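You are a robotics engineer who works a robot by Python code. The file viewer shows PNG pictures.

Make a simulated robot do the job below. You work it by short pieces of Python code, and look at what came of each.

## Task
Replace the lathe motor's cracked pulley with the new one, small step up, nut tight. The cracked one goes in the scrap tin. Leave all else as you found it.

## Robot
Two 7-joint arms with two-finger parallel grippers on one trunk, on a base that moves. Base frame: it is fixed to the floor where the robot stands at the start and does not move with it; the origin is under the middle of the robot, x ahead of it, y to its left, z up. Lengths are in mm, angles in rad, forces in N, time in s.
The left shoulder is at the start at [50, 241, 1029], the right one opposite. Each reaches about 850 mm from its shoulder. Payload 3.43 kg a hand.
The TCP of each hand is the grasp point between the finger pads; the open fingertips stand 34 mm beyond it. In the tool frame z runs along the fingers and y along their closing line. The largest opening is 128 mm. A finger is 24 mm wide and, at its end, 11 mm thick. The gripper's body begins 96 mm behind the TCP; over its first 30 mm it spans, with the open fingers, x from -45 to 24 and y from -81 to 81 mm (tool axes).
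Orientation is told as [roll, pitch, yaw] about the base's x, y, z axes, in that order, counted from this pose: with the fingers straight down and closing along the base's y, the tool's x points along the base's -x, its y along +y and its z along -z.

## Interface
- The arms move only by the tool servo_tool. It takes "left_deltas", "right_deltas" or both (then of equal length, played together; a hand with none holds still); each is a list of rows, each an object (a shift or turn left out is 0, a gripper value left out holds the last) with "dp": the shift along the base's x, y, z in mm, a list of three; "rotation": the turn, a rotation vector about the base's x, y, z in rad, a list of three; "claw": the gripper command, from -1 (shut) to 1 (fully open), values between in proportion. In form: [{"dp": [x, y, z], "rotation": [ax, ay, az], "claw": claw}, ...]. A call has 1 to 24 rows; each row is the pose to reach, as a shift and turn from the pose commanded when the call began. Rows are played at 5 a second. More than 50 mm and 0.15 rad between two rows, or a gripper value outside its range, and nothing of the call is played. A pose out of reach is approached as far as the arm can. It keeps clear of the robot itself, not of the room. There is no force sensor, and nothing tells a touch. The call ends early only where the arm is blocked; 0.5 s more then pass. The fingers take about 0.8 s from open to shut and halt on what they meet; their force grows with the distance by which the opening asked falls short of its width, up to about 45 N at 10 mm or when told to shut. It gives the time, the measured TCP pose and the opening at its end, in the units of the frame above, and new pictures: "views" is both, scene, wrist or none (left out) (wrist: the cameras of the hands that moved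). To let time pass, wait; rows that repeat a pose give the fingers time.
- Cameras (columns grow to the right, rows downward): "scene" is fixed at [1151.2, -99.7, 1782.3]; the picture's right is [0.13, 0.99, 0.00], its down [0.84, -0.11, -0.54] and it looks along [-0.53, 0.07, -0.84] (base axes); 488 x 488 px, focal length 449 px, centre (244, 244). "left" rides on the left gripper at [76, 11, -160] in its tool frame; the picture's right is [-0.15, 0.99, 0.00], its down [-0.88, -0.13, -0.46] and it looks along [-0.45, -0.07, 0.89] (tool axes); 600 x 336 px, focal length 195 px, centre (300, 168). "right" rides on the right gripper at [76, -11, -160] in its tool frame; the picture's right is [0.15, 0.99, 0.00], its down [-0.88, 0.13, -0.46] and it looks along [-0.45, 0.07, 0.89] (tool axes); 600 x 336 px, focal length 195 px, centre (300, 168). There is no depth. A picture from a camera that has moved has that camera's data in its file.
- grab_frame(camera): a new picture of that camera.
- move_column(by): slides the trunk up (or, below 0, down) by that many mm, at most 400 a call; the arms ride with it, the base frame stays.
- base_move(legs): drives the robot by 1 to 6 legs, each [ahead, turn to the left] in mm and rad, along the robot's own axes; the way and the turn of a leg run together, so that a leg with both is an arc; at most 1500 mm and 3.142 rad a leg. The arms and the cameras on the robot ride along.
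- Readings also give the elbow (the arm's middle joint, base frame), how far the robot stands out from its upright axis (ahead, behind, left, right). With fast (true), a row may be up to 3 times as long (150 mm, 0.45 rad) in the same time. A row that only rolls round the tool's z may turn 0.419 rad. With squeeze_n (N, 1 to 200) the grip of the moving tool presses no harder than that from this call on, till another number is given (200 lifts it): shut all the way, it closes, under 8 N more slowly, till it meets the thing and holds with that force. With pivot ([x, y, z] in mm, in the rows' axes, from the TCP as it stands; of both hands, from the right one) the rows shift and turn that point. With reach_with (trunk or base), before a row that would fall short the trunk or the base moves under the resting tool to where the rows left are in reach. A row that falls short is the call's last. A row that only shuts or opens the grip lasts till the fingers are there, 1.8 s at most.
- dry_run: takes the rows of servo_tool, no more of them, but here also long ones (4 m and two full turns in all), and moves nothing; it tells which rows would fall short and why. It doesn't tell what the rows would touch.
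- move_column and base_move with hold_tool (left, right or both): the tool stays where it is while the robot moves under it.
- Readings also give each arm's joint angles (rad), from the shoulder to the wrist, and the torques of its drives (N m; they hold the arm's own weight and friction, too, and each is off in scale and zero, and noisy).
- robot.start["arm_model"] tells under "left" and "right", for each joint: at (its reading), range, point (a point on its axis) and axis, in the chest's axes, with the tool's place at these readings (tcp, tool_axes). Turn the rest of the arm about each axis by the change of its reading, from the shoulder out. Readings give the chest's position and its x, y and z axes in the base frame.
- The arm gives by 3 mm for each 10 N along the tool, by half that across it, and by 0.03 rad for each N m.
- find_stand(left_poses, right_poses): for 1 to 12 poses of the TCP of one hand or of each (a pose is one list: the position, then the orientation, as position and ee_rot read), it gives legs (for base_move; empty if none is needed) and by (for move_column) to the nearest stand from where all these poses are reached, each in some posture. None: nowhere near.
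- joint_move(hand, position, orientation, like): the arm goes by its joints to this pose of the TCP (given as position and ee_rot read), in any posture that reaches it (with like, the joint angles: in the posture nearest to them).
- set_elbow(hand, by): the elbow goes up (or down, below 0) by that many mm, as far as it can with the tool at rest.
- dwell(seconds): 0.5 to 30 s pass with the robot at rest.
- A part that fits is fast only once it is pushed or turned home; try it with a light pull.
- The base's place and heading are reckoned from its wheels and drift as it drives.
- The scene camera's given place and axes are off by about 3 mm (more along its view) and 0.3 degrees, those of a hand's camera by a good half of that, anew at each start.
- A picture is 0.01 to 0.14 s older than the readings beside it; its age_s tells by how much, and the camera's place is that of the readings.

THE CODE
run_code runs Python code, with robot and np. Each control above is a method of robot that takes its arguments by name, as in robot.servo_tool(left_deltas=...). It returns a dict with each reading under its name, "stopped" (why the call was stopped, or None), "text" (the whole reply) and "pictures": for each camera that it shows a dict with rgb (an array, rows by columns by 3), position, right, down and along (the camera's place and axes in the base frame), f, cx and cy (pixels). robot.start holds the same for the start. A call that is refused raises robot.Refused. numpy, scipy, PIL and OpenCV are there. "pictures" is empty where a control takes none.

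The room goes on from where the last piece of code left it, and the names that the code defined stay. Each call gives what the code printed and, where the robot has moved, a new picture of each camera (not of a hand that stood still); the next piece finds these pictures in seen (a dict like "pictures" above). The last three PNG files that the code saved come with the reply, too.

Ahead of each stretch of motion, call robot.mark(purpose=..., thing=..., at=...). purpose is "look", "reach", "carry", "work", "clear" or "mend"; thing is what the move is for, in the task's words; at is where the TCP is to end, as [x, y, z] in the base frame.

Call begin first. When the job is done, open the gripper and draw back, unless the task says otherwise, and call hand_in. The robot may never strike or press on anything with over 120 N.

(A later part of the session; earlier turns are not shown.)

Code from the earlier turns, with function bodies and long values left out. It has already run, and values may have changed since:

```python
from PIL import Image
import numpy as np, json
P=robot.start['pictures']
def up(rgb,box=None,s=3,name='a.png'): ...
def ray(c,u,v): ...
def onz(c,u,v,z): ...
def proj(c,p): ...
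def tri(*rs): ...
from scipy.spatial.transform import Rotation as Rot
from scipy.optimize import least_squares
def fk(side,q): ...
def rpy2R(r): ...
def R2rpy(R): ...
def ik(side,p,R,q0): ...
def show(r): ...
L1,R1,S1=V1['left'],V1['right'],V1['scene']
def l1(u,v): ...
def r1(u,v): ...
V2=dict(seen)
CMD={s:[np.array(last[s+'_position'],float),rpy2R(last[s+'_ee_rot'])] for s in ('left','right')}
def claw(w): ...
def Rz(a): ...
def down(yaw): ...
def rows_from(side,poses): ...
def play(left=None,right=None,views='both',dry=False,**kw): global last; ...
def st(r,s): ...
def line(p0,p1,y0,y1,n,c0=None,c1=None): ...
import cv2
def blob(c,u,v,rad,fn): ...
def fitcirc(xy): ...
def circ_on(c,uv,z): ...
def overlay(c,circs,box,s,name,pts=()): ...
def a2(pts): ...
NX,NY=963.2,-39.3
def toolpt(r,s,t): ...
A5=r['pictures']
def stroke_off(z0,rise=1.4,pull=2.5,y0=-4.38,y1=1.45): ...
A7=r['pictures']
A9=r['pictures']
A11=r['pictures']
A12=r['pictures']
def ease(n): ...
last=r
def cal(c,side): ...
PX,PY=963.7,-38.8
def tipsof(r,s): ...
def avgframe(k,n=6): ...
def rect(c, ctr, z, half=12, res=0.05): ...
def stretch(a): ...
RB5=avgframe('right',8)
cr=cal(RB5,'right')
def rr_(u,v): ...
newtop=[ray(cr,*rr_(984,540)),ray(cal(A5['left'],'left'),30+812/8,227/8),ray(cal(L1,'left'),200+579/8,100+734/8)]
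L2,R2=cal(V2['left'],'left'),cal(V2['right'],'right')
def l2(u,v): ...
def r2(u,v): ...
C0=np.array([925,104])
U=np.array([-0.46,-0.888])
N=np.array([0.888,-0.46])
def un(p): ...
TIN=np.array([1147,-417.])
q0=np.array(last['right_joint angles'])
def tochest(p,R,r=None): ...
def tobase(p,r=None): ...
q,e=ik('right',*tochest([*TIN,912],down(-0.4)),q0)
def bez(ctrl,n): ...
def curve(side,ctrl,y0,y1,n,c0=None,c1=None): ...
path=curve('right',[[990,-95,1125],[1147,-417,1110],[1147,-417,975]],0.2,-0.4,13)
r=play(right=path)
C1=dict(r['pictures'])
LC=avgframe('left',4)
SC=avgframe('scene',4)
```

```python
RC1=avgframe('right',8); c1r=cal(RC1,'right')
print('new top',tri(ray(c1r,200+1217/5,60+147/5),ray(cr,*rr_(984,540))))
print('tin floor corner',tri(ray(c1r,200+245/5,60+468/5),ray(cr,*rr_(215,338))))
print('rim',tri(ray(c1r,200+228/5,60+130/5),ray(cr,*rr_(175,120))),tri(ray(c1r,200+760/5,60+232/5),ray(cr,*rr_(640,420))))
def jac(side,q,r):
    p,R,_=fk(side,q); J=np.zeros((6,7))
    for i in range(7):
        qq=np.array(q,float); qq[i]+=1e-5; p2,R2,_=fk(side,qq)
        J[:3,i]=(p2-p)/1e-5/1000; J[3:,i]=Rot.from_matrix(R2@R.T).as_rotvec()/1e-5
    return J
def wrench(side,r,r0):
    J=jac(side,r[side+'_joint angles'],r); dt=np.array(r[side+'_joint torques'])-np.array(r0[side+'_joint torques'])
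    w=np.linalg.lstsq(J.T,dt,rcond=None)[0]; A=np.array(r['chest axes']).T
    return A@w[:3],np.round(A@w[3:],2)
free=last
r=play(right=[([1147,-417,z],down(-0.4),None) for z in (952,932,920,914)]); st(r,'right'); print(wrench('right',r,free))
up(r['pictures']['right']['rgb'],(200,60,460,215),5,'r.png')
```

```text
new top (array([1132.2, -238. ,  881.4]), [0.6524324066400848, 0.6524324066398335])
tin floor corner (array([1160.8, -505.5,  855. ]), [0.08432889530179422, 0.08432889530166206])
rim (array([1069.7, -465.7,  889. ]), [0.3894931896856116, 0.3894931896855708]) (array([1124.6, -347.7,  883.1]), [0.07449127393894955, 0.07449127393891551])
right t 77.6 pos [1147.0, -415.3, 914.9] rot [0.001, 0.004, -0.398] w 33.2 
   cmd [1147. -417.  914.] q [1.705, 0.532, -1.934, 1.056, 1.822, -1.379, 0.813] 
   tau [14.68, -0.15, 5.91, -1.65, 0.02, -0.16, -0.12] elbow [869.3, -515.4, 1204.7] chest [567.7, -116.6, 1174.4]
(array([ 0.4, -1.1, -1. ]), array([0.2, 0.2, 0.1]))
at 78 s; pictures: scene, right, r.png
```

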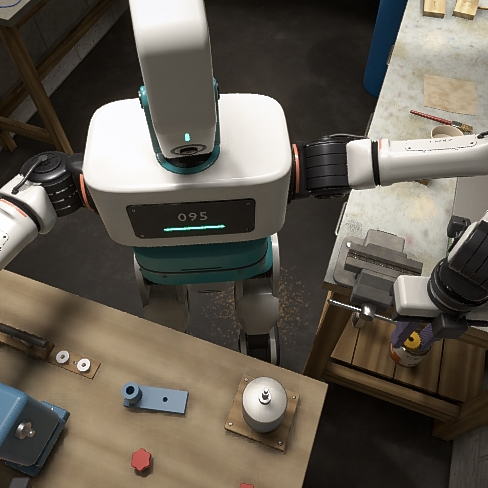

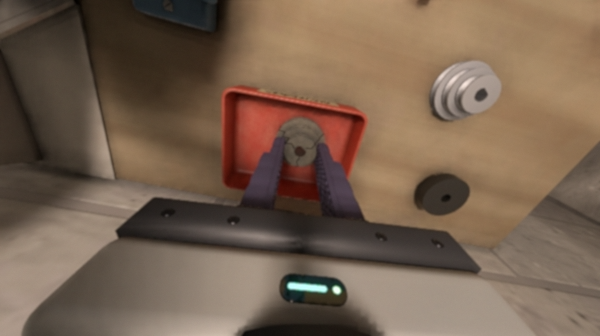

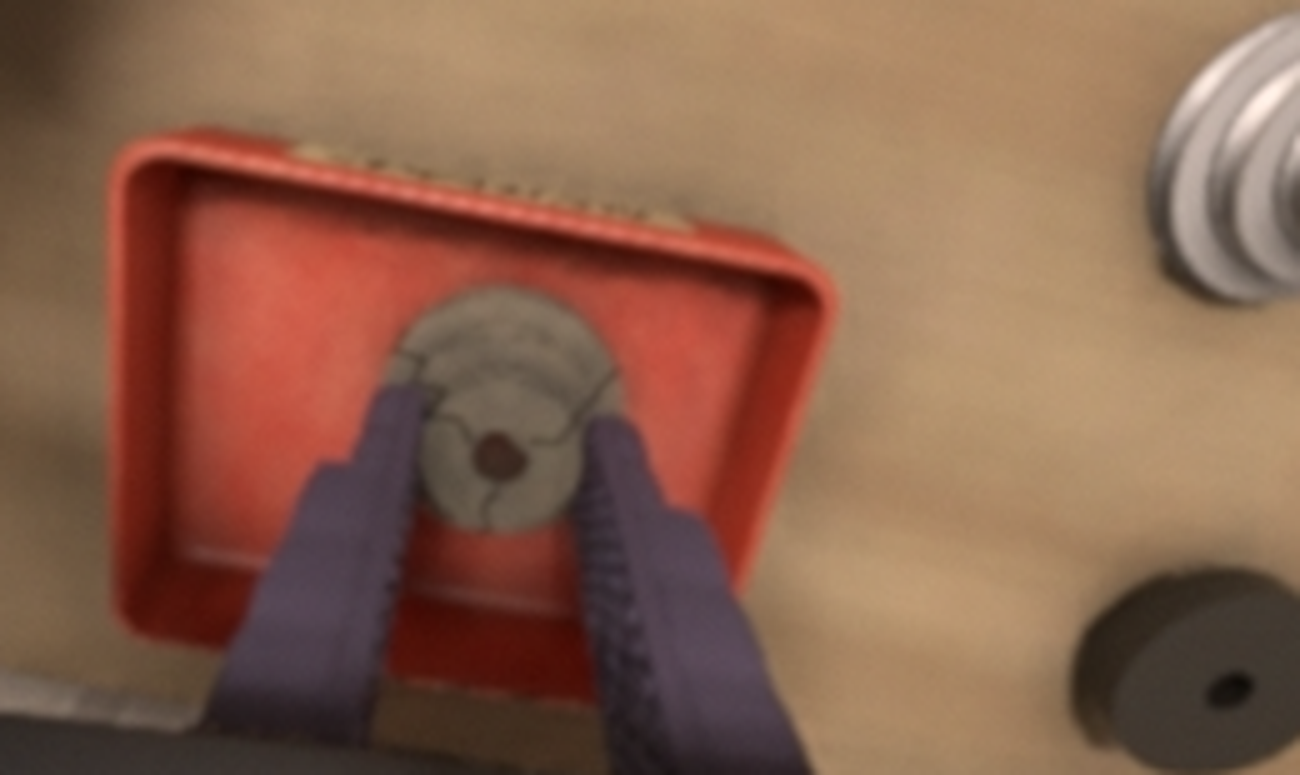

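```python
RC2=avgframe('right',8); c2r=cal(RC2,'right'); free=last
r=play(right=[([1147,-417,z],down(-0.4),None) for z in (911,909)],views=None); st(r,'right'); print(wrench('right',r,free))
NP=np.array([1132.2,-238,882.])
ims=[]
for c in (c1r,c2r,cal(A5['left'],'left'),cal(A7['left'],'left'),cal(A9['left'],'left'),cal(A11['left'],'left'),cal(A12['left'],'left'),cr):
    ims.append(cv2.resize(stretch(rect(c,NP,882,half=14)),(360,360)))
Image.fromarray(np.vstack([np.hstack(ims[:4]),np.hstack(ims[4:])])).save('d.png')
```

```text
right t 78.2 pos [1147.1, -415.3, 914.8] rot [-0.001, 0.004, -0.398] w 33.2 
   cmd [1147. -417.  909.] q [1.714, 0.522, -1.962, 1.045, 1.845, -1.365, 0.806] 
   tau [9.06, -0.87, 4.22, -0.75, 0.08, 0.6, -0.09] elbow [867.1, -515.4, 1208.4] chest [566.9, -116.2, 1175.6]
(array([  2.1,   1.4, -11.4]), array([ 0.2, -0.2, -0. ]))
at 78 s; pictures: scene, d.png
```

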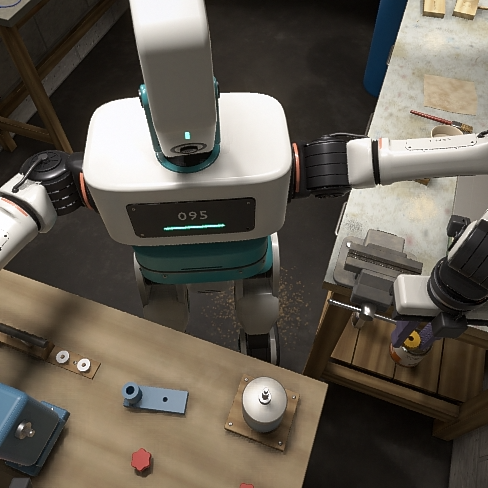

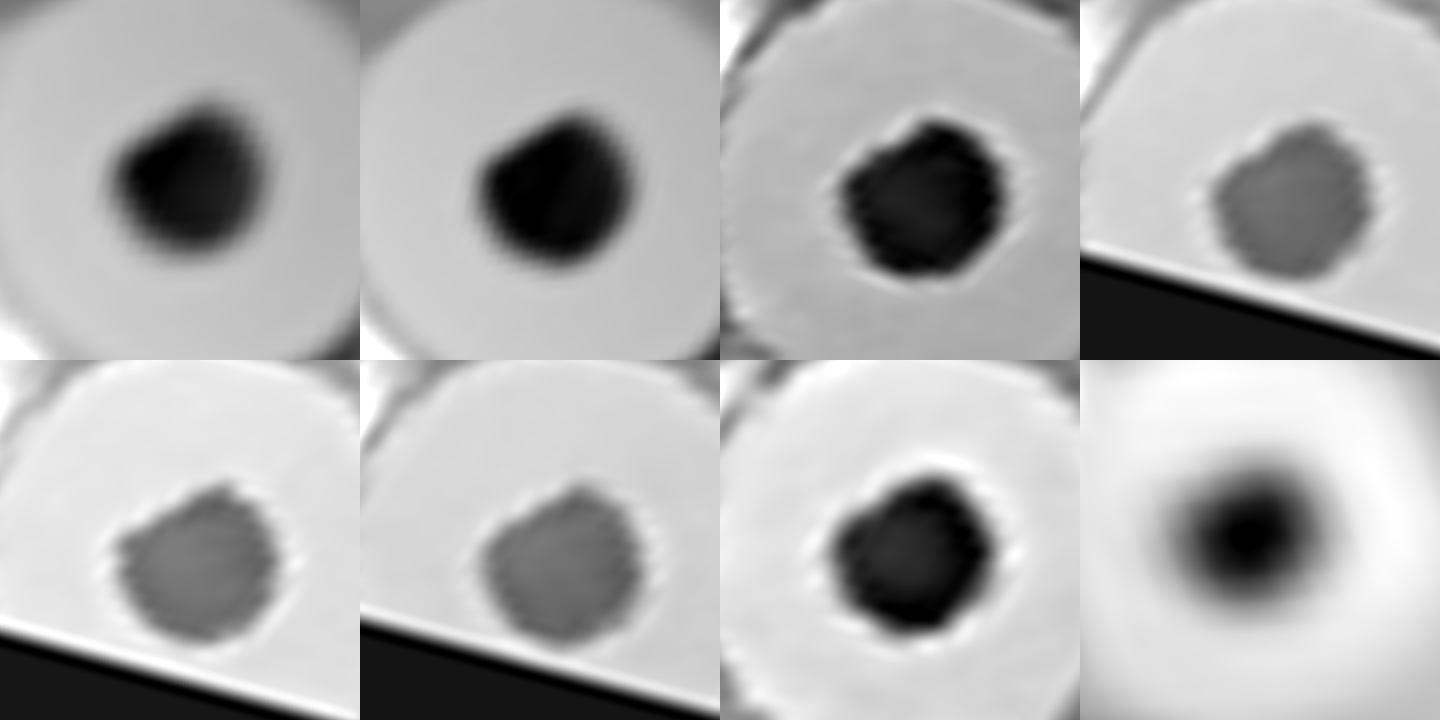

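```python
from scipy.ndimage import gaussian_filter
def fitD(c,ctr,z,th0,R_fit=8.5,fix=None):
    ctr=np.array([ctr[0],ctr[1],z],float)
    u0,v0=proj(c,ctr); h=16; x0,y0=int(u0)-h,int(v0)-h
    x0=max(x0,0); y0=max(y0,0)
    img=np.asarray(c['rgb'],float)[y0:y0+2*h,x0:x0+2*h].mean(-1)
    s=6
    uu,vv=np.meshgrid(x0+(np.arange(2*h*s)+.5)/s,y0+(np.arange(2*h*s)+.5)/s)
    D=np.array(c['along'])+np.array(c['right'])*((uu-c['cx'])/c['f'])[...,None]+np.array(c['down'])*((vv-c['cy'])/c['f'])[...,None]
    o=np.array(c['position']); Pn=o+D*((z-o[2])/D[...,2])[...,None]
    Xs,Ys=Pn[...,0]-ctr[0],Pn[...,1]-ctr[1]
    ds=lambda a:a.reshape(2*h,s,2*h,s).mean((1,3))
    Xp,Yp=ds(Xs),ds(Ys)
    def model(p):
        cx,cy,th,rr,dd,sg=p
        if fix: rr,dd=fix
        sd=np.maximum(np.hypot(Xs-cx,Ys-cy)-rr,(Xs-cx)*np.cos(th)+(Ys-cy)*np.sin(th)-dd)
        return ds(gaussian_filter(1/(1+np.exp(np.clip(sd/0.06,-50,50))),abs(sg)*s))
    p=np.array([0,0,th0,6,4.5,0.7])
    for it in range(3):
        m=np.hypot(Xp-p[0],Yp-p[1])<R_fit
        def res(p):
            M=model(p)[m]; x,y=Xp[m],Yp[m]
            A=np.c_[M,M*x,M*y,1-M,(1-M)*x,(1-M)*y]
            return A@np.linalg.lstsq(A,img[m],rcond=None)[0]-img[m]
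        so=least_squares(res,p,diff_step=None,x_scale=[1,1,.3,1,1,.5]); p=so.x
    return dict(c=np.round(ctr[:2]+p[:2],2).tolist(),th=round(np.degrees(p[2]),1),r=round(p[3],2),d=round(p[4],2),sg=round(p[5],2),rms=round(np.std(so.fun),2))
print('new')
for c in (c1r,c2r,cal(A5['left'],'left'),cal(A12['left'],'left')): print(fitD(c,NP,883,2.16))
print('old')
for c,z,yaw in ((cr,1065.5,0.2),(c1r,948.5,-0.4),(c2r,887.5,-0.4)):
    f=fitD(c,onz(c,255+497/11,105+512/11,z),z,2.62+yaw-0.2); print(f, f['th']-np.degrees(yaw-0.2))
```

```text
new
{'c': [1132.87, -238.68], 'th': np.float64(121.2), 'r': np.float64(5.69), 'd': np.float64(4.55), 'sg': np.float64(0.88), 'rms': np.float64(2.0)}
{'c': [1133.17, -239.56], 'th': np.float64(121.8), 'r': np.float64(5.77), 'd': np.float64(4.52), 'sg': np.float64(0.9), 'rms': np.float64(1.76)}
{'c': [1133.36, -239.09], 'th': np.float64(121.9), 'r': np.float64(6.18), 'd': np.float64(4.7), 'sg': np.float64(0.19), 'rms': np.float64(4.41)}
{'c': [1132.68, -238.81], 'th': np.float64(123.0), 'r': np.float64(6.19), 'd': np.float64(4.82), 'sg': np.float64(0.15), 'rms': np.float64(4.39)}
old
{'c': [961.81, -39.54], 'th': np.float64(158.2), 'r': np.float64(5.81), 'd': np.float64(4.49), 'sg': np.float64(0.85), 'rms': np.float64(4.12)} 158.2
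{'c': [1142.25, -418.59], 'th': np.float64(122.7), 'r': np.float64(5.74), 'd': np.float64(4.33), 'sg': np.float64(0.8), 'rms': np.float64(3.6)} 157.0774677078494
{'c': [1144.27, -417.45], 'th': np.float64(123.3), 'r': np.float64(5.91), 'd': np.float64(4.39), 'sg': np.float64(0.77), 'rms': np.float64(3.43)} 157.6774677078494
at 78 s; pictures: none, as the robot has not moved
```

```python
robot.mark(purpose='clear',thing="cracked pulley in the scrap tin",at=[1147,-417,950])
r=play(right=[([1147,-417,912.5],down(-0.4),claw(52))],views=None); st(r,'right')
GX,GY=1135.0,-240.0
robot.mark(purpose='reach',thing="new pulley",at=[GX,GY,930])
path=curve('right',[[1147,-417,1010],[GX,GY,1010],[GX,GY,930]],-0.4,-0.4,8,claw(52),claw(54))
print([np.round(p[0]) for p in path])
r=play(right=path); st(r,'right')
RD1=avgframe('right',8); d1=cal(RD1,'right')
print(fitD(d1,[1133,-239],883,2.13))
up(RD1['rgb'],(255,105,345,195),11,'r.png')
```

```text
right t 79.0 pos [1146.0, -416.0, 911.8] rot [-0.001, 0.004, -0.398] w 52.2 
   cmd [1147.  -417.   912.5] q [1.71, 0.527, -1.962, 1.052, 1.841, -1.361, 0.808] 
   tau [14.87, 0.43, 6.0, -0.93, -0.04, 0.08, -0.01] elbow [869.4, -517.5, 1207.1] chest [568.6, -116.8, 1174.7]
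[array([1147., -413.,  936.]), array([1146., -398.,  960.]), array([1144., -369.,  979.]), array([1141., -334.,  987.]), array([1139., -297.,  986.]), array([1137., -266.,  974.]), array([1135., -245.,  953.]), array([1135., -240.,  930.])]
right t 81.2 pos [1134.9, -238.6, 929.3] rot [0.0, 0.003, -0.397] w 53.4 
   cmd [1135. -240.  930.] q [1.716, 0.209, -1.901, 1.061, 1.847, -1.386, 1.138] 
   tau [15.35, 1.07, 6.32, -0.85, -0.01, 0.09, -0.06] elbow [906.6, -422.8, 1214.5] chest [568.2, -116.3, 1178.9]
{'c': [1133.29, -237.71], 'th': np.float64(119.9), 'r': np.float64(5.94), 'd': np.float64(4.39), 'sg': np.float64(0.81), 'rms': np.float64(1.52)}
at 81 s; pictures: scene, right, r.png
```

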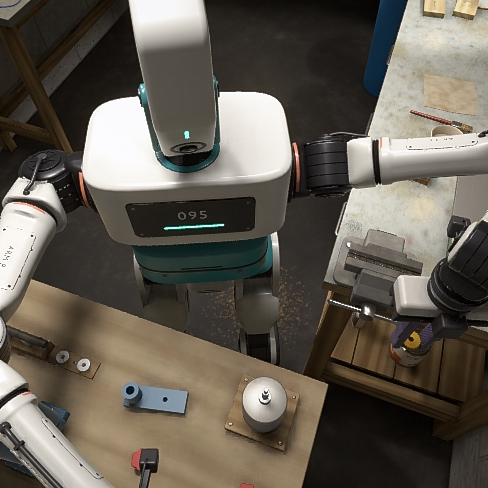

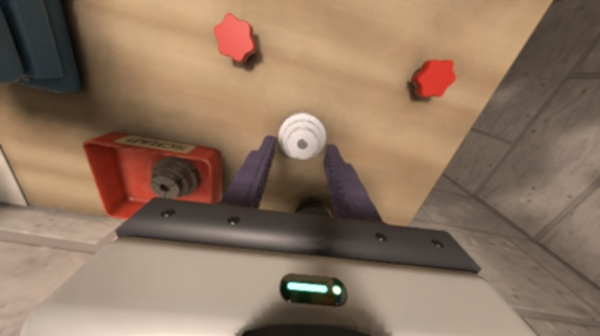

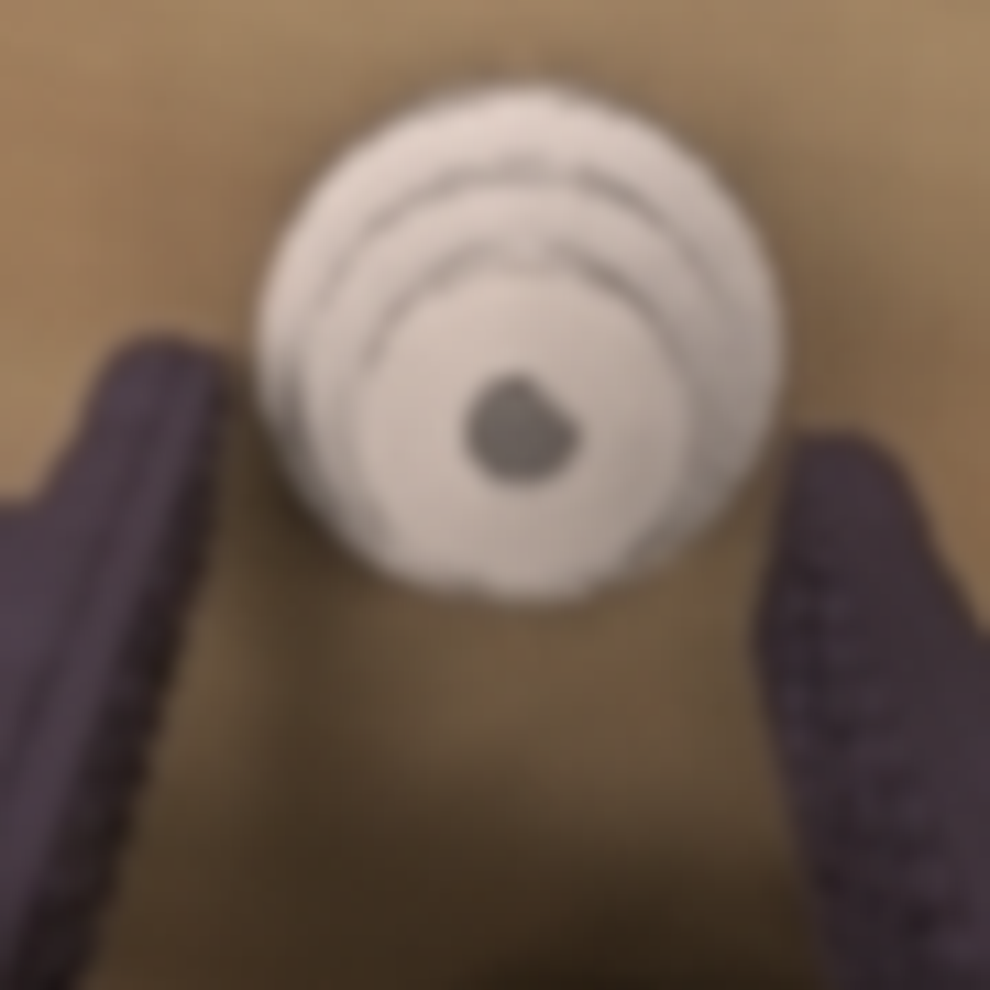

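```python
def toolcam(side,rgb):
    c0=P[side]; Rt=rpy2R(robot.start[side+'_ee_rot'])
    c=dict(position=np.array([76,11 if side=='left' else -11,-160.]),right=Rt.T@c0['right'],down=Rt.T@c0['down'],along=Rt.T@c0['along'],f=c0['f'],cx=300.,cy=168.,rgb=rgb)
    return cal(c,side)
def inhand(rgb,zt,th0=0.6):
    return fitD(toolcam('right',rgb),[1.5,0],zt,th0)
old=[inhand(x['rgb'],26.5) for x in (RB5,RC1,RC2)]
for o in old: print(o)
OLD=np.mean([o['c'] for o in old],0); OLDTH=np.mean([o['th'] for o in old])
nw=inhand(RD1['rgb'],46.0); print(nw)
dxy=down(-0.4)@np.r_[np.array(nw['c'])-OLD,0]; print(dxy)
GX2,GY2=GX+dxy[0],GY+dxy[1]; GYAW=-0.42
robot.mark(purpose='reach',thing="new pulley",at=[GX2,GY2,910.5])
r=play(right=[([GX2,GY2,z],down(GYAW),claw(48)) for z in (919,910.5)]); st(r,'right')
RD2=avgframe('right',8); print(inhand(RD2['rgb'],26.5))
up(RD2['rgb'],(255,105,345,195),11,'r.png')
```

```text
{'c': [2.28, -1.55], 'th': np.float64(33.4), 'r': np.float64(5.77), 'd': np.float64(4.45), 'sg': np.float64(0.84), 'rms': np.float64(4.28)}
{'c': [2.5, -1.53], 'th': np.float64(34.6), 'r': np.float64(5.75), 'd': np.float64(4.34), 'sg': np.float64(0.8), 'rms': np.float64(3.6)}
{'c': [2.6, -1.55], 'th': np.float64(34.0), 'r': np.float64(5.82), 'd': np.float64(4.33), 'sg': np.float64(0.78), 'rms': np.float64(3.42)}
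{'c': [4.07, 0.89], 'th': np.float64(37.3), 'r': np.float64(5.91), 'd': np.float64(4.37), 'sg': np.float64(0.81), 'rms': np.float64(1.5)}
[-0.5  2.9  0. ]
right t 82.0 pos [1135.8, -236.3, 910.8] rot [-0.001, 0.003, -0.422] w 48.5 
   cmd [1134.5 -237.1  910.5] q [1.679, 0.197, -1.906, 1.047, 1.827, -1.356, 1.164] 
   tau [14.82, 1.31, 6.19, -0.76, -0.02, 0.06, -0.09] elbow [907.2, -419.5, 1203.9] chest [568.3, -116.4, 1178.9]
{'c': [3.92, -1.59], 'th': np.float64(34.5), 'r': np.float64(5.93), 'd': np.float64(4.4), 'sg': np.float64(0.84), 'rms': np.float64(2.33)}
at 82 s; pictures: scene, right, r.png
```

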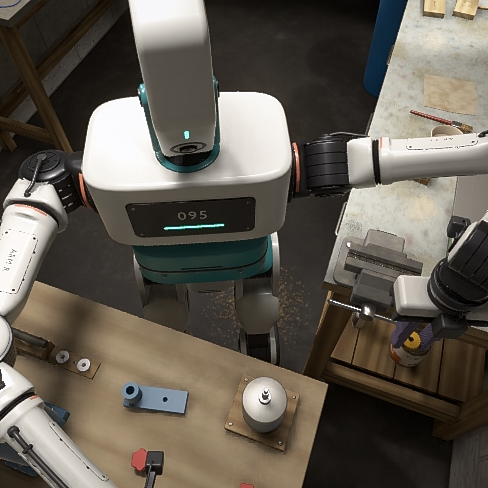

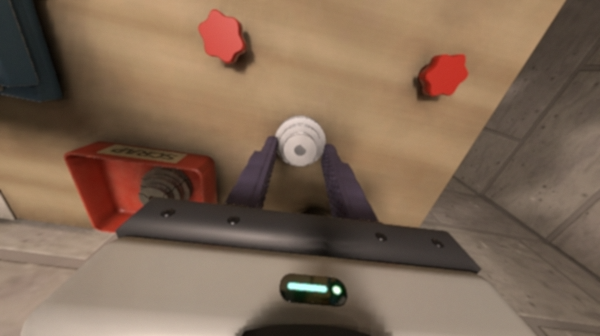

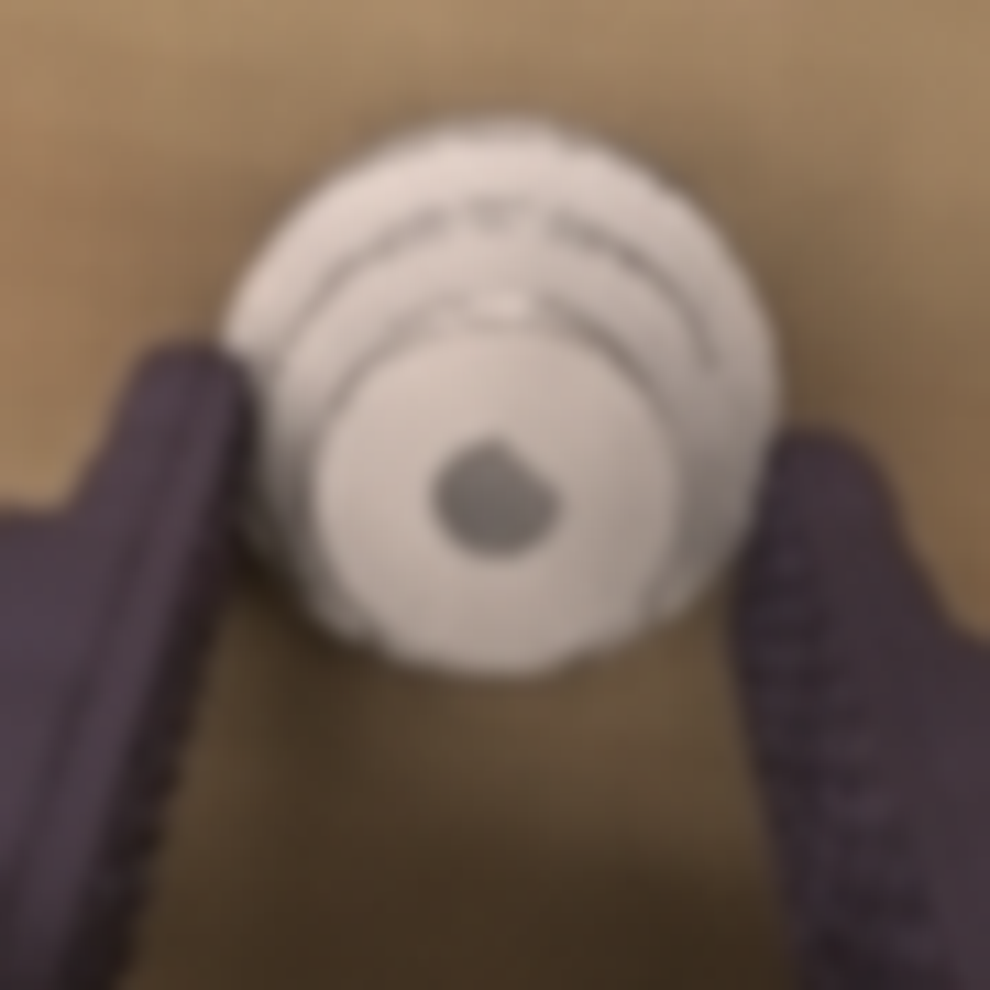

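```python
pg=np.array([GX2,GY2,910.5])+down(GYAW)@np.array([1.6,0,0])
robot.mark(purpose='reach',thing="new pulley",at=list(pg))
r=play(right=[(pg,down(GYAW),-1.0)],views=None,squeeze_n=40); st(r,'right')
f=inhand(avgframe('right',6)['rgb'],26.5); print(f)
if 31<r['right_grip_width']<36:
    robot.mark(purpose='carry',thing="new pulley to the motor shaft",at=[PX,PY,1092])
    path=curve('right',[[pg[0],pg[1],1100],[1020,-105,1150],[PX,PY,1130],[PX,PY,1092]],GYAW,0.2,13)
    print([np.round(p[0]) for p in path])
    r=play(right=path); st(r,'right'); print([l for l in r['text'].split('\n') if 'reach' in l])
    RE1=avgframe('right',8); LE1=avgframe('left',4); SE1=avgframe('scene',4)
    print(inhand(RE1['rgb'],26.5))
    up(RE1['rgb'],(255,105,345,195),11,'r.png')
    up(LE1['rgb'],(130,145,220,235),12,'l.png')
```

```text
right t 83.1 pos [1134.8, -234.7, 909.8] rot [0.001, 0.002, -0.422] w 33.2 
   cmd [1133.  -236.5  910.5] q [1.71, 0.195, -1.948, 1.063, 1.869, -1.339, 1.168] 
   tau [14.7, 0.74, 5.99, -1.56, -0.03, 0.01, -0.05] elbow [905.4, -419.8, 1209.6] chest [568.7, -115.5, 1174.5]
{'c': [2.88, -1.39], 'th': np.float64(30.8), 'r': np.float64(5.79), 'd': np.float64(4.67), 'sg': np.float64(0.81), 'rms': np.float64(4.17)}
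[array([1132., -236.,  932.]), array([1130., -233.,  958.]), array([1125., -227.,  987.]), array([1117., -217., 1016.]), array([1104., -203., 1045.]), array([1088., -184., 1071.]), array([1068., -161., 1093.]), array([1047., -137., 1109.]), array([1026., -111., 1119.]), array([1005.,  -87., 1123.]), array([ 986.,  -65., 1120.]), array([ 970.,  -46., 1111.]), array([ 964.,  -39., 1092.])]
right t 86.2 pos [963.1, -38.7, 1091.1] rot [-0.006, 0.001, 0.198] w 33.2 
   cmd [ 963.7  -38.8 1092. ] q [2.049, -0.098, -1.644, 1.326, 2.061, -1.578, 1.148] 
   tau [11.11, 4.54, 6.57, -2.24, 0.01, 0.0, -0.08] elbow [880.0, -327.5, 1315.3] chest [568.3, -116.9, 1177.2]
[]
{'c': [2.64, -1.33], 'th': np.float64(34.9), 'r': np.float64(5.72), 'd': np.float64(4.35), 'sg': np.float64(0.9), 'rms': np.float64(2.56)}
at 86 s; pictures: scene, right, r.png, l.png
```

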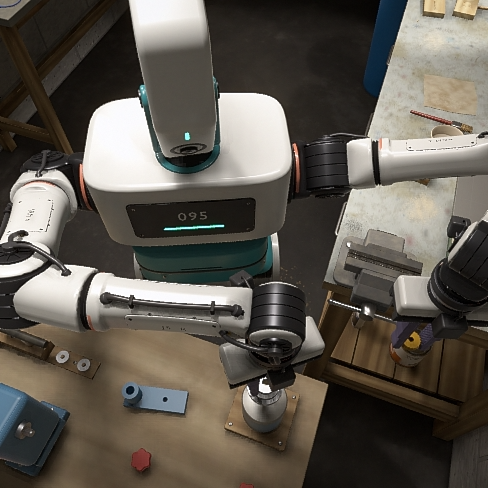

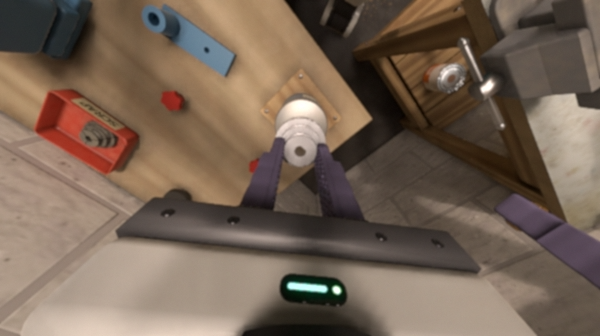

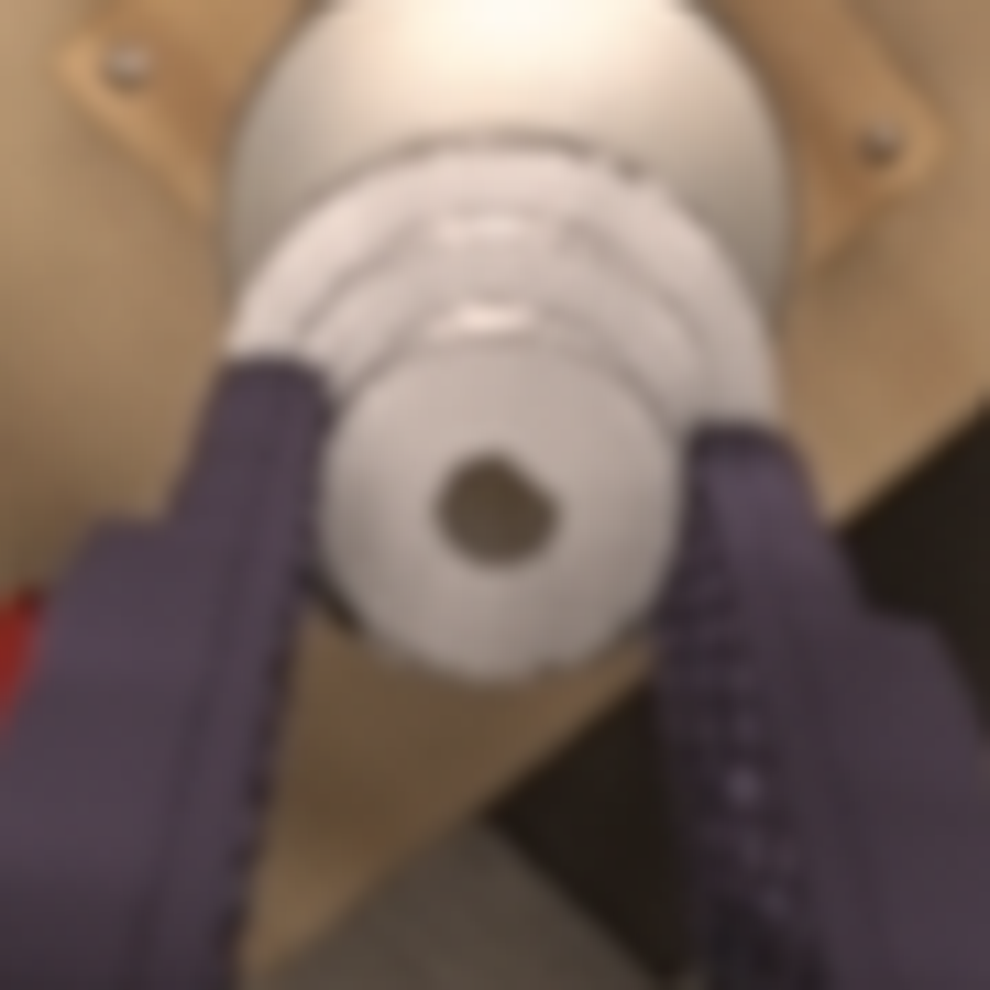

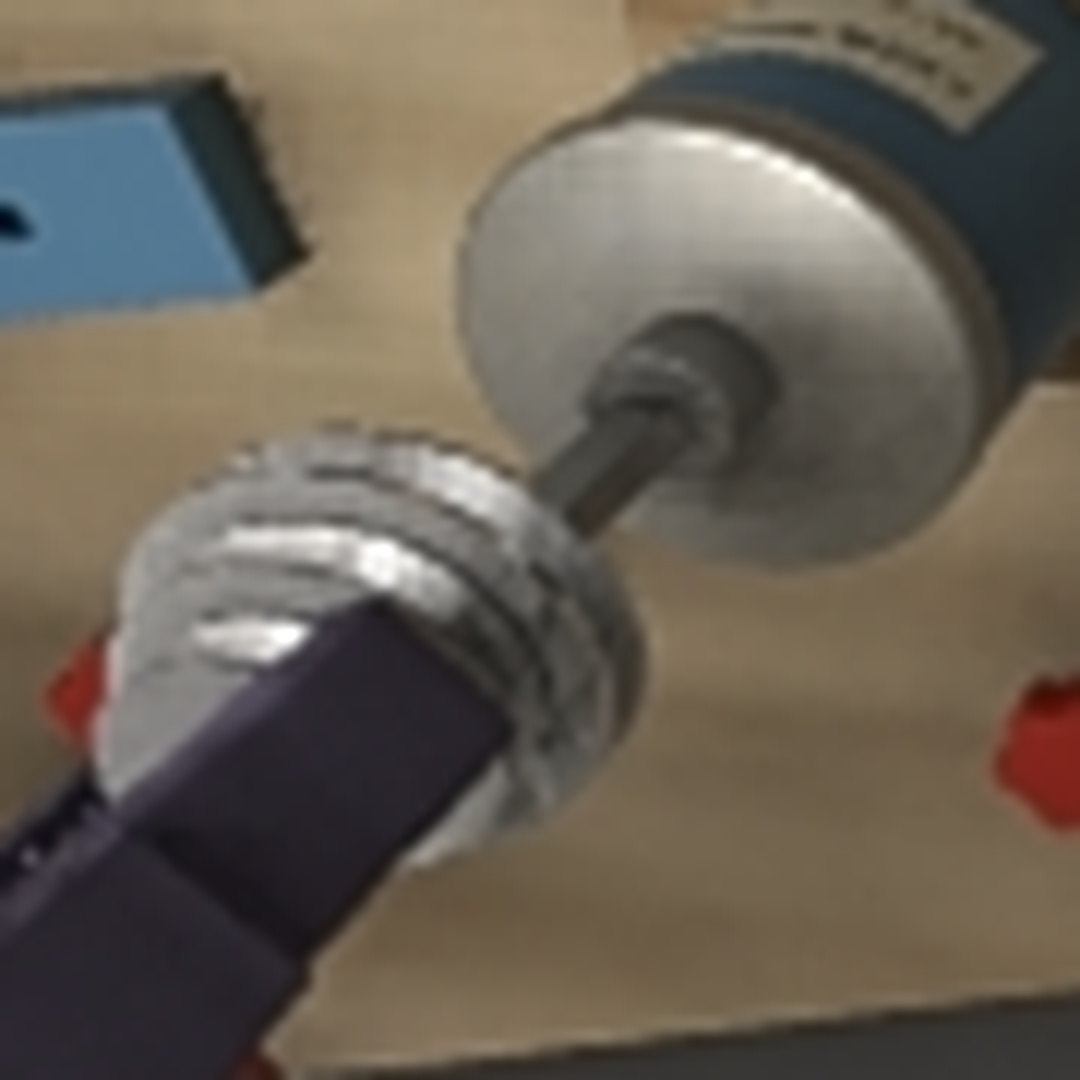

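```python
free=last
IX,IY=PX+0.3,PY+0.6
robot.mark(purpose='carry',thing="new pulley onto the motor shaft",at=[IX,IY,1039.5])
r=play(right=[([IX,IY,z],down(0.2),None) for z in (1084,1077,1072,1067)]); st(r,'right'); F=wrench('right',r,free); print(F)
if F[0][2]>-6 and r['right_position'][2]<1069.5:
    r=play(right=[([IX,IY,z],down(0.2),None) for z in (1060,1053,1047,1042,1037)]); st(r,'right'); print(wrench('right',r,free))
RE2=avgframe('right',6); LE2=avgframe('left',4)
up(RE2['rgb'],(255,105,345,195),11,'r.png')
up(LE2['rgb'],(140,145,220,225),13,'l.png')
```

```text
right t 87.3 pos [964.0, -36.7, 1067.3] rot [-0.001, -0.004, 0.197] w 33.2 
   cmd [ 964.   -38.2 1067. ] q [2.021, -0.096, -1.682, 1.361, 2.037, -1.52, 1.162] 
   tau [10.83, 3.86, 6.41, -2.1, 0.21, -0.53, -0.11] elbow [883.7, -327.6, 1309.5] chest [567.6, -116.2, 1177.4]
(array([0.8, 2. , 0.5]), array([-0.9,  0.5,  0.1]))
right t 88.7 pos [963.6, -36.1, 1038.2] rot [-0.003, -0.004, 0.196] w 33.2 
   cmd [ 964.   -38.2 1037. ] q [1.974, -0.099, -1.712, 1.393, 1.997, -1.477, 1.185] 
   tau [10.01, 2.6, 6.55, -1.47, 0.67, -0.15, -0.06] elbow [890.2, -329.5, 1298.1] chest [567.9, -116.4, 1177.3]
(array([-0.9,  4. , -1.4]), array([-0.9,  0.5, -0. ]))
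at 89 s; pictures: scene, right, r.png, l.png
```

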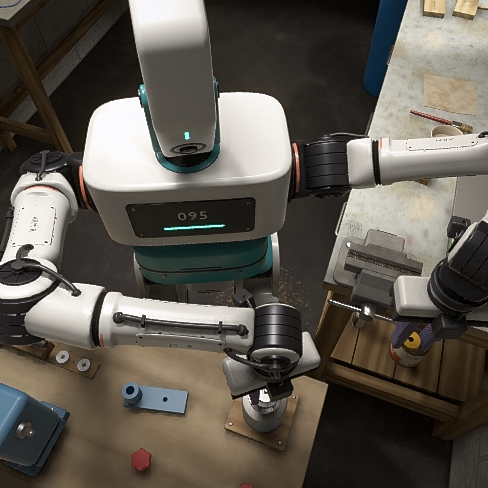

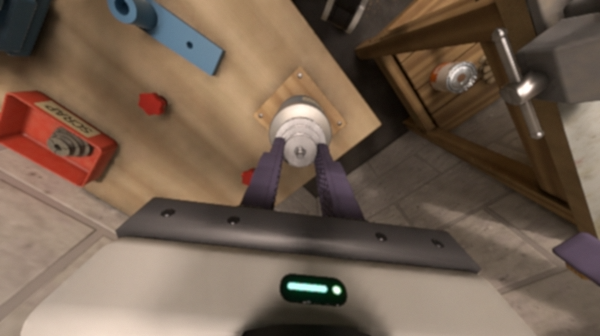

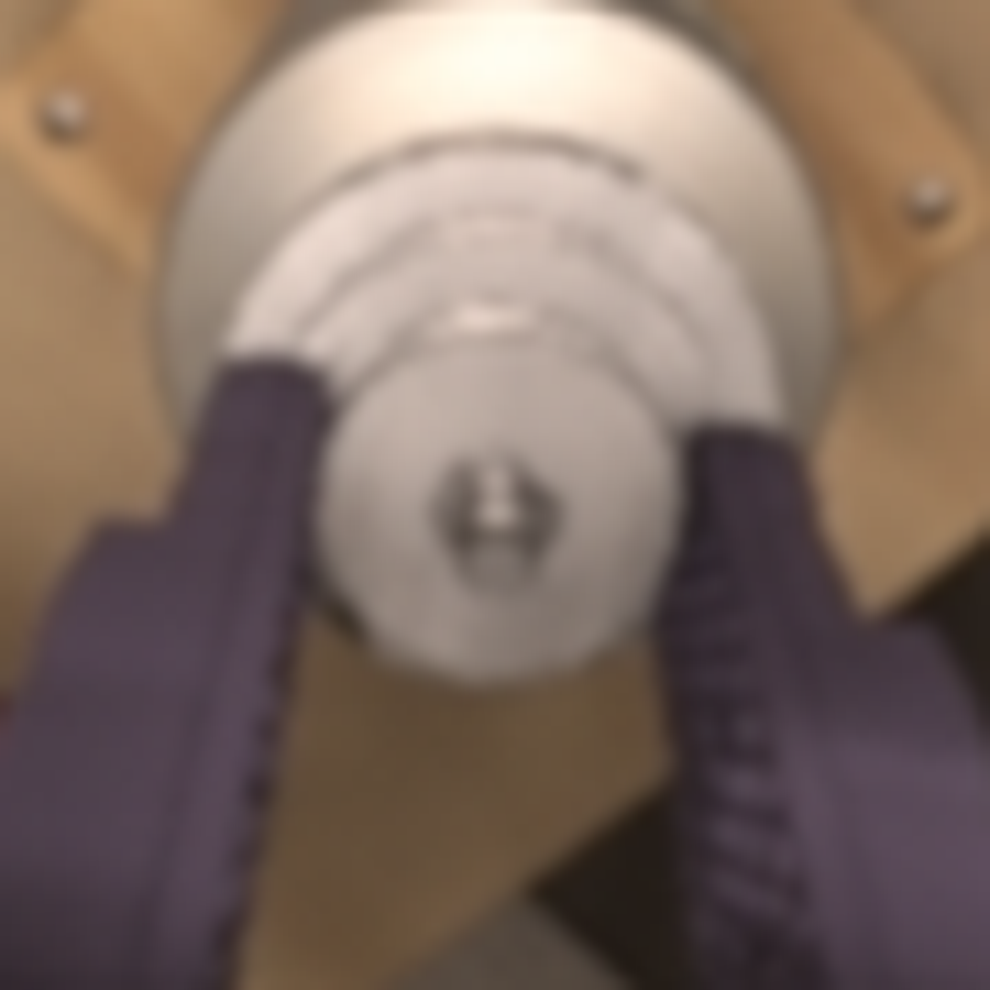

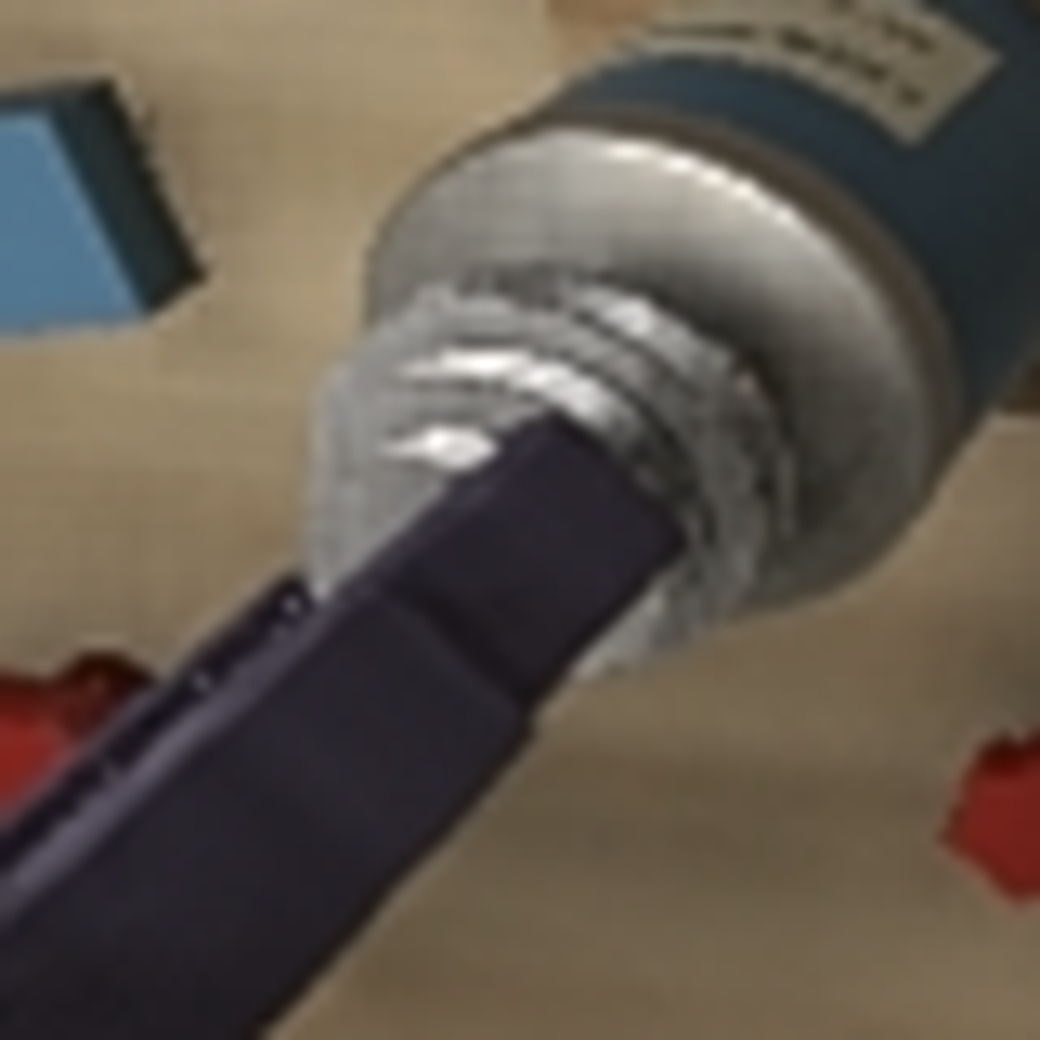

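```python
robot.mark(purpose='work',thing="new pulley",at=[IX,IY,1037])
r=play(right=[([IX,IY-0.4,1032.5],down(0.2),None)]); st(r,'right'); print(wrench('right',r,free))
LE3=avgframe('left',4)
up(LE3['rgb'],(140,145,220,225),13,'l.png')
up(avgframe('right',4)['rgb'],(255,105,345,195),11,'r.png')
```

```text
right t 89.1 pos [963.6, -36.4, 1038.2] rot [-0.001, -0.004, 0.197] w 33.2 
   cmd [ 964.   -38.6 1032.5] q [1.97, -0.096, -1.712, 1.395, 1.993, -1.473, 1.185] 
   tau [6.37, 1.42, 3.47, 0.4, 0.72, -0.21, -0.03] elbow [889.4, -325.8, 1295.1] chest [567.2, -116.5, 1177.6]
(array([ -3.3,   1.3, -12.6]), array([-0.3, -0. , -0. ]))
at 89 s; pictures: scene, l.png, r.png
```

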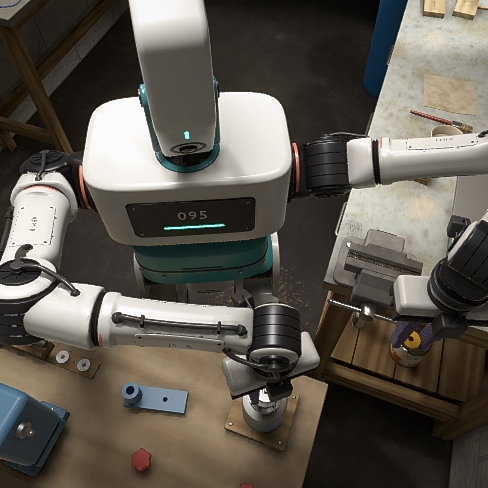

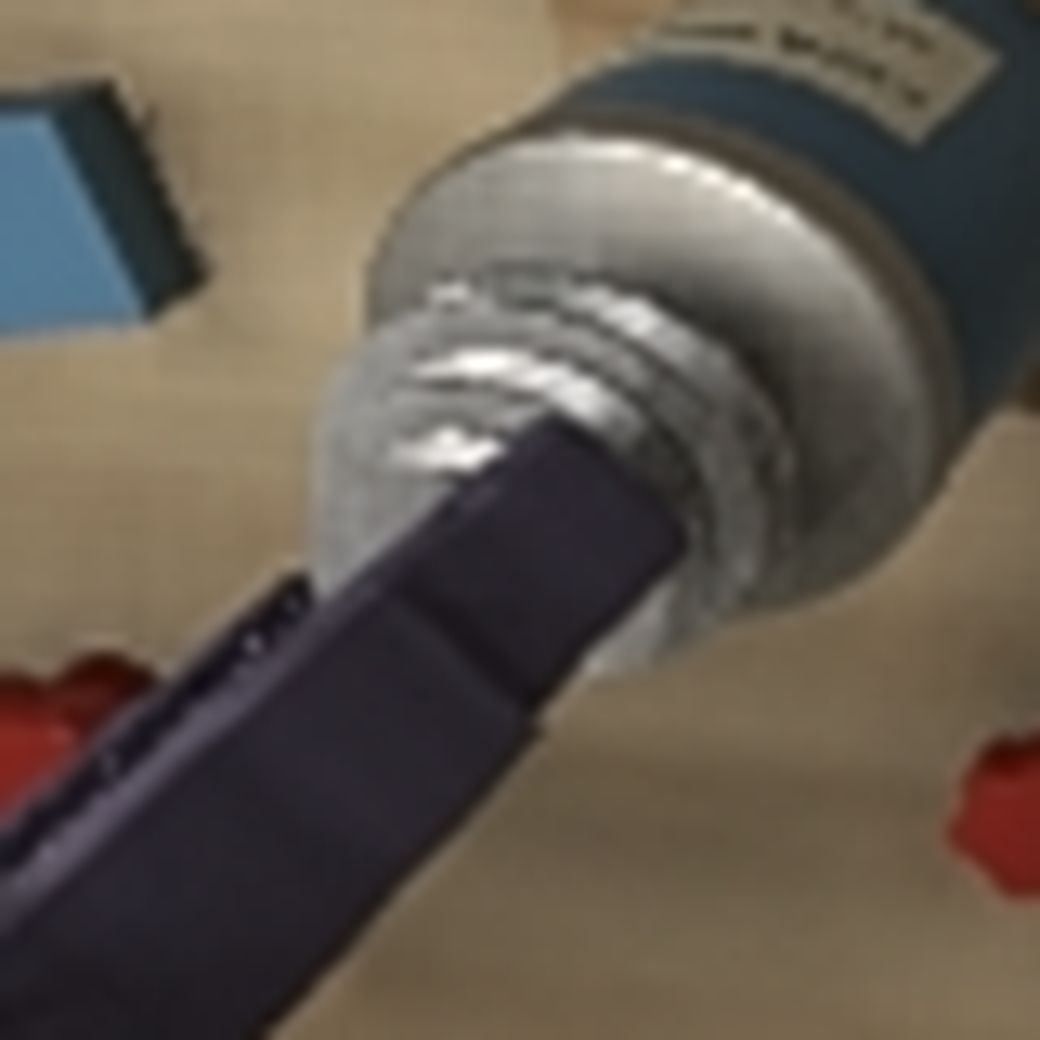

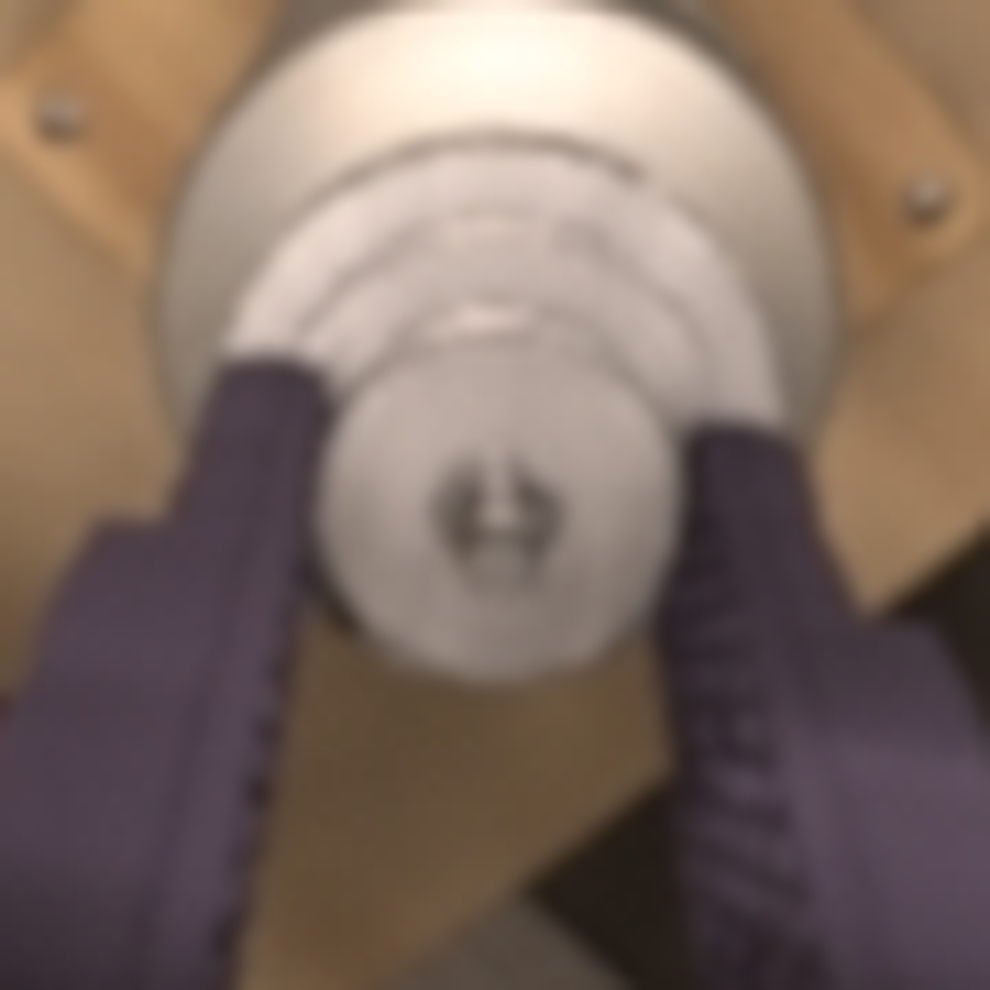

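```python
robot.mark(purpose='clear',thing="new pulley",at=[IX,IY,1038])
r=play(right=[([IX,IY-0.4,1038],down(0.2),claw(58))],views=None); st(r,'right')
n=14
ps,k=bez([CMD['right'][0],[IX,IY,1130],[940,-170,1170],[885,-340,1170]],11)
Rp=[(p,down(0.2-0.3*s),claw(58)+(1-claw(58))*max(0,(s-0.25)/0.75)) for p,s in zip(ps,k)]
Rp+= [Rp[-1]]*(n-len(Rp))
l0=CMD['left'][0].copy(); y0=R2rpy(CMD['left'][1])[2]
ps,k=bez([l0,[950,90,1130],[NX,NY,1135],[NX+0.8,NY,1072]],10)
lp=[l0]*4+ps
Lp=[(lp[i],down(y0+(1.45-y0)*min(1,(i+1)/13)),None) for i in range(n)]
for a,b in zip(Lp,Rp): print(np.round(a[0]),np.round(b[0]),round(float(np.linalg.norm((a[0]-b[0])[:2]))))
d=play(left=Lp,right=Rp,dry=True)
if 'every row' in d['text']:
    robot.mark(purpose='carry',thing="nut to the motor shaft",at=[NX,NY,1072])
    r=play(left=Lp,right=Rp); st(r,'left'); st(r,'right'); print([l for l in r['text'].split('\n') if 'reach' in l])
    LF1=avgframe('left',4); RF1=avgframe('right',6)
    up(LF1['rgb'],(255,70,345,190),9,'l.png')
    u,v=proj(RF1,[963.5,-39.3,1015]); up(RF1['rgb'],(int(u-40),int(v-40),int(u+40),int(v+40)),11,'r.png')
```

```text
right t 90.3 pos [962.9, -38.1, 1037.5] rot [-0.001, -0.003, 0.197] w 58.1 
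   cmd [ 964.   -38.6 1038. ] q [1.972, -0.093, -1.71, 1.405, 1.993, -1.471, 1.19] 
   tau [11.21, 3.49, 6.59, -2.23, 0.0, -0.08, -0.09] elbow [888.7, -327.8, 1296.9] chest [567.6, -116.4, 1177.3]
[ 937.  193. 1126.] [ 963.  -42. 1062.] 236
[ 937.  193. 1126.] [ 961.  -54. 1089.] 249
[ 937.  193. 1126.] [ 956.  -78. 1112.] 272
[ 937.  193. 1126.] [ 949. -109. 1131.] 302
[ 939.  174. 1127.] [ 940. -145. 1145.] 319
[ 942.  151. 1127.] [ 931. -183. 1155.] 334
[ 945.  124. 1128.] [ 921. -220. 1162.] 346
[ 949.   95. 1128.] [ 911. -256. 1166.] 353
[ 952.   65. 1127.] [ 901. -289. 1169.] 357
[ 955.   34. 1124.] [ 892. -317. 1170.] 356
[ 959.    6. 1117.] [ 885. -340. 1170.] 353
[ 961.  -19. 1107.] [ 885. -340. 1170.] 330
[ 963.  -35. 1090.] [ 885. -340. 1170.] 315
[ 964.  -39. 1072.] [ 885. -340. 1170.] 311
every row is in reach
left t 93.5 pos [964.4, -36.4, 1071.5] rot [0.005, 0.0, 1.449] w 30.6 
   cmd [ 964.   -39.3 1072. ] q [2.419, 0.436, -2.14, 1.885, 2.279, -1.272, 2.62] 
   tau [11.12, 0.06, 4.15, -4.66, -0.14, -0.01, -0.14] elbow [836.5, 222.6, 1385.4] chest [567.8, -117.4, 1176.7]
right t 93.5 pos [885.5, -338.3, 1173.1] rot [-0.003, 0.002, -0.098] w 128.1 
   cmd [ 885. -340. 1170.] q [2.288, 0.862, -1.6, 1.986, 2.222, -1.84, 1.244] 
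   tau [7.37, -2.31, 5.55, -2.85, 0.01, 0.02, -0.05] elbow [749.8, -591.0, 1317.5] chest [567.8, -117.4, 1176.7]
[]
at 93 s; pictures: scene, right, left, l.png, r.png
```

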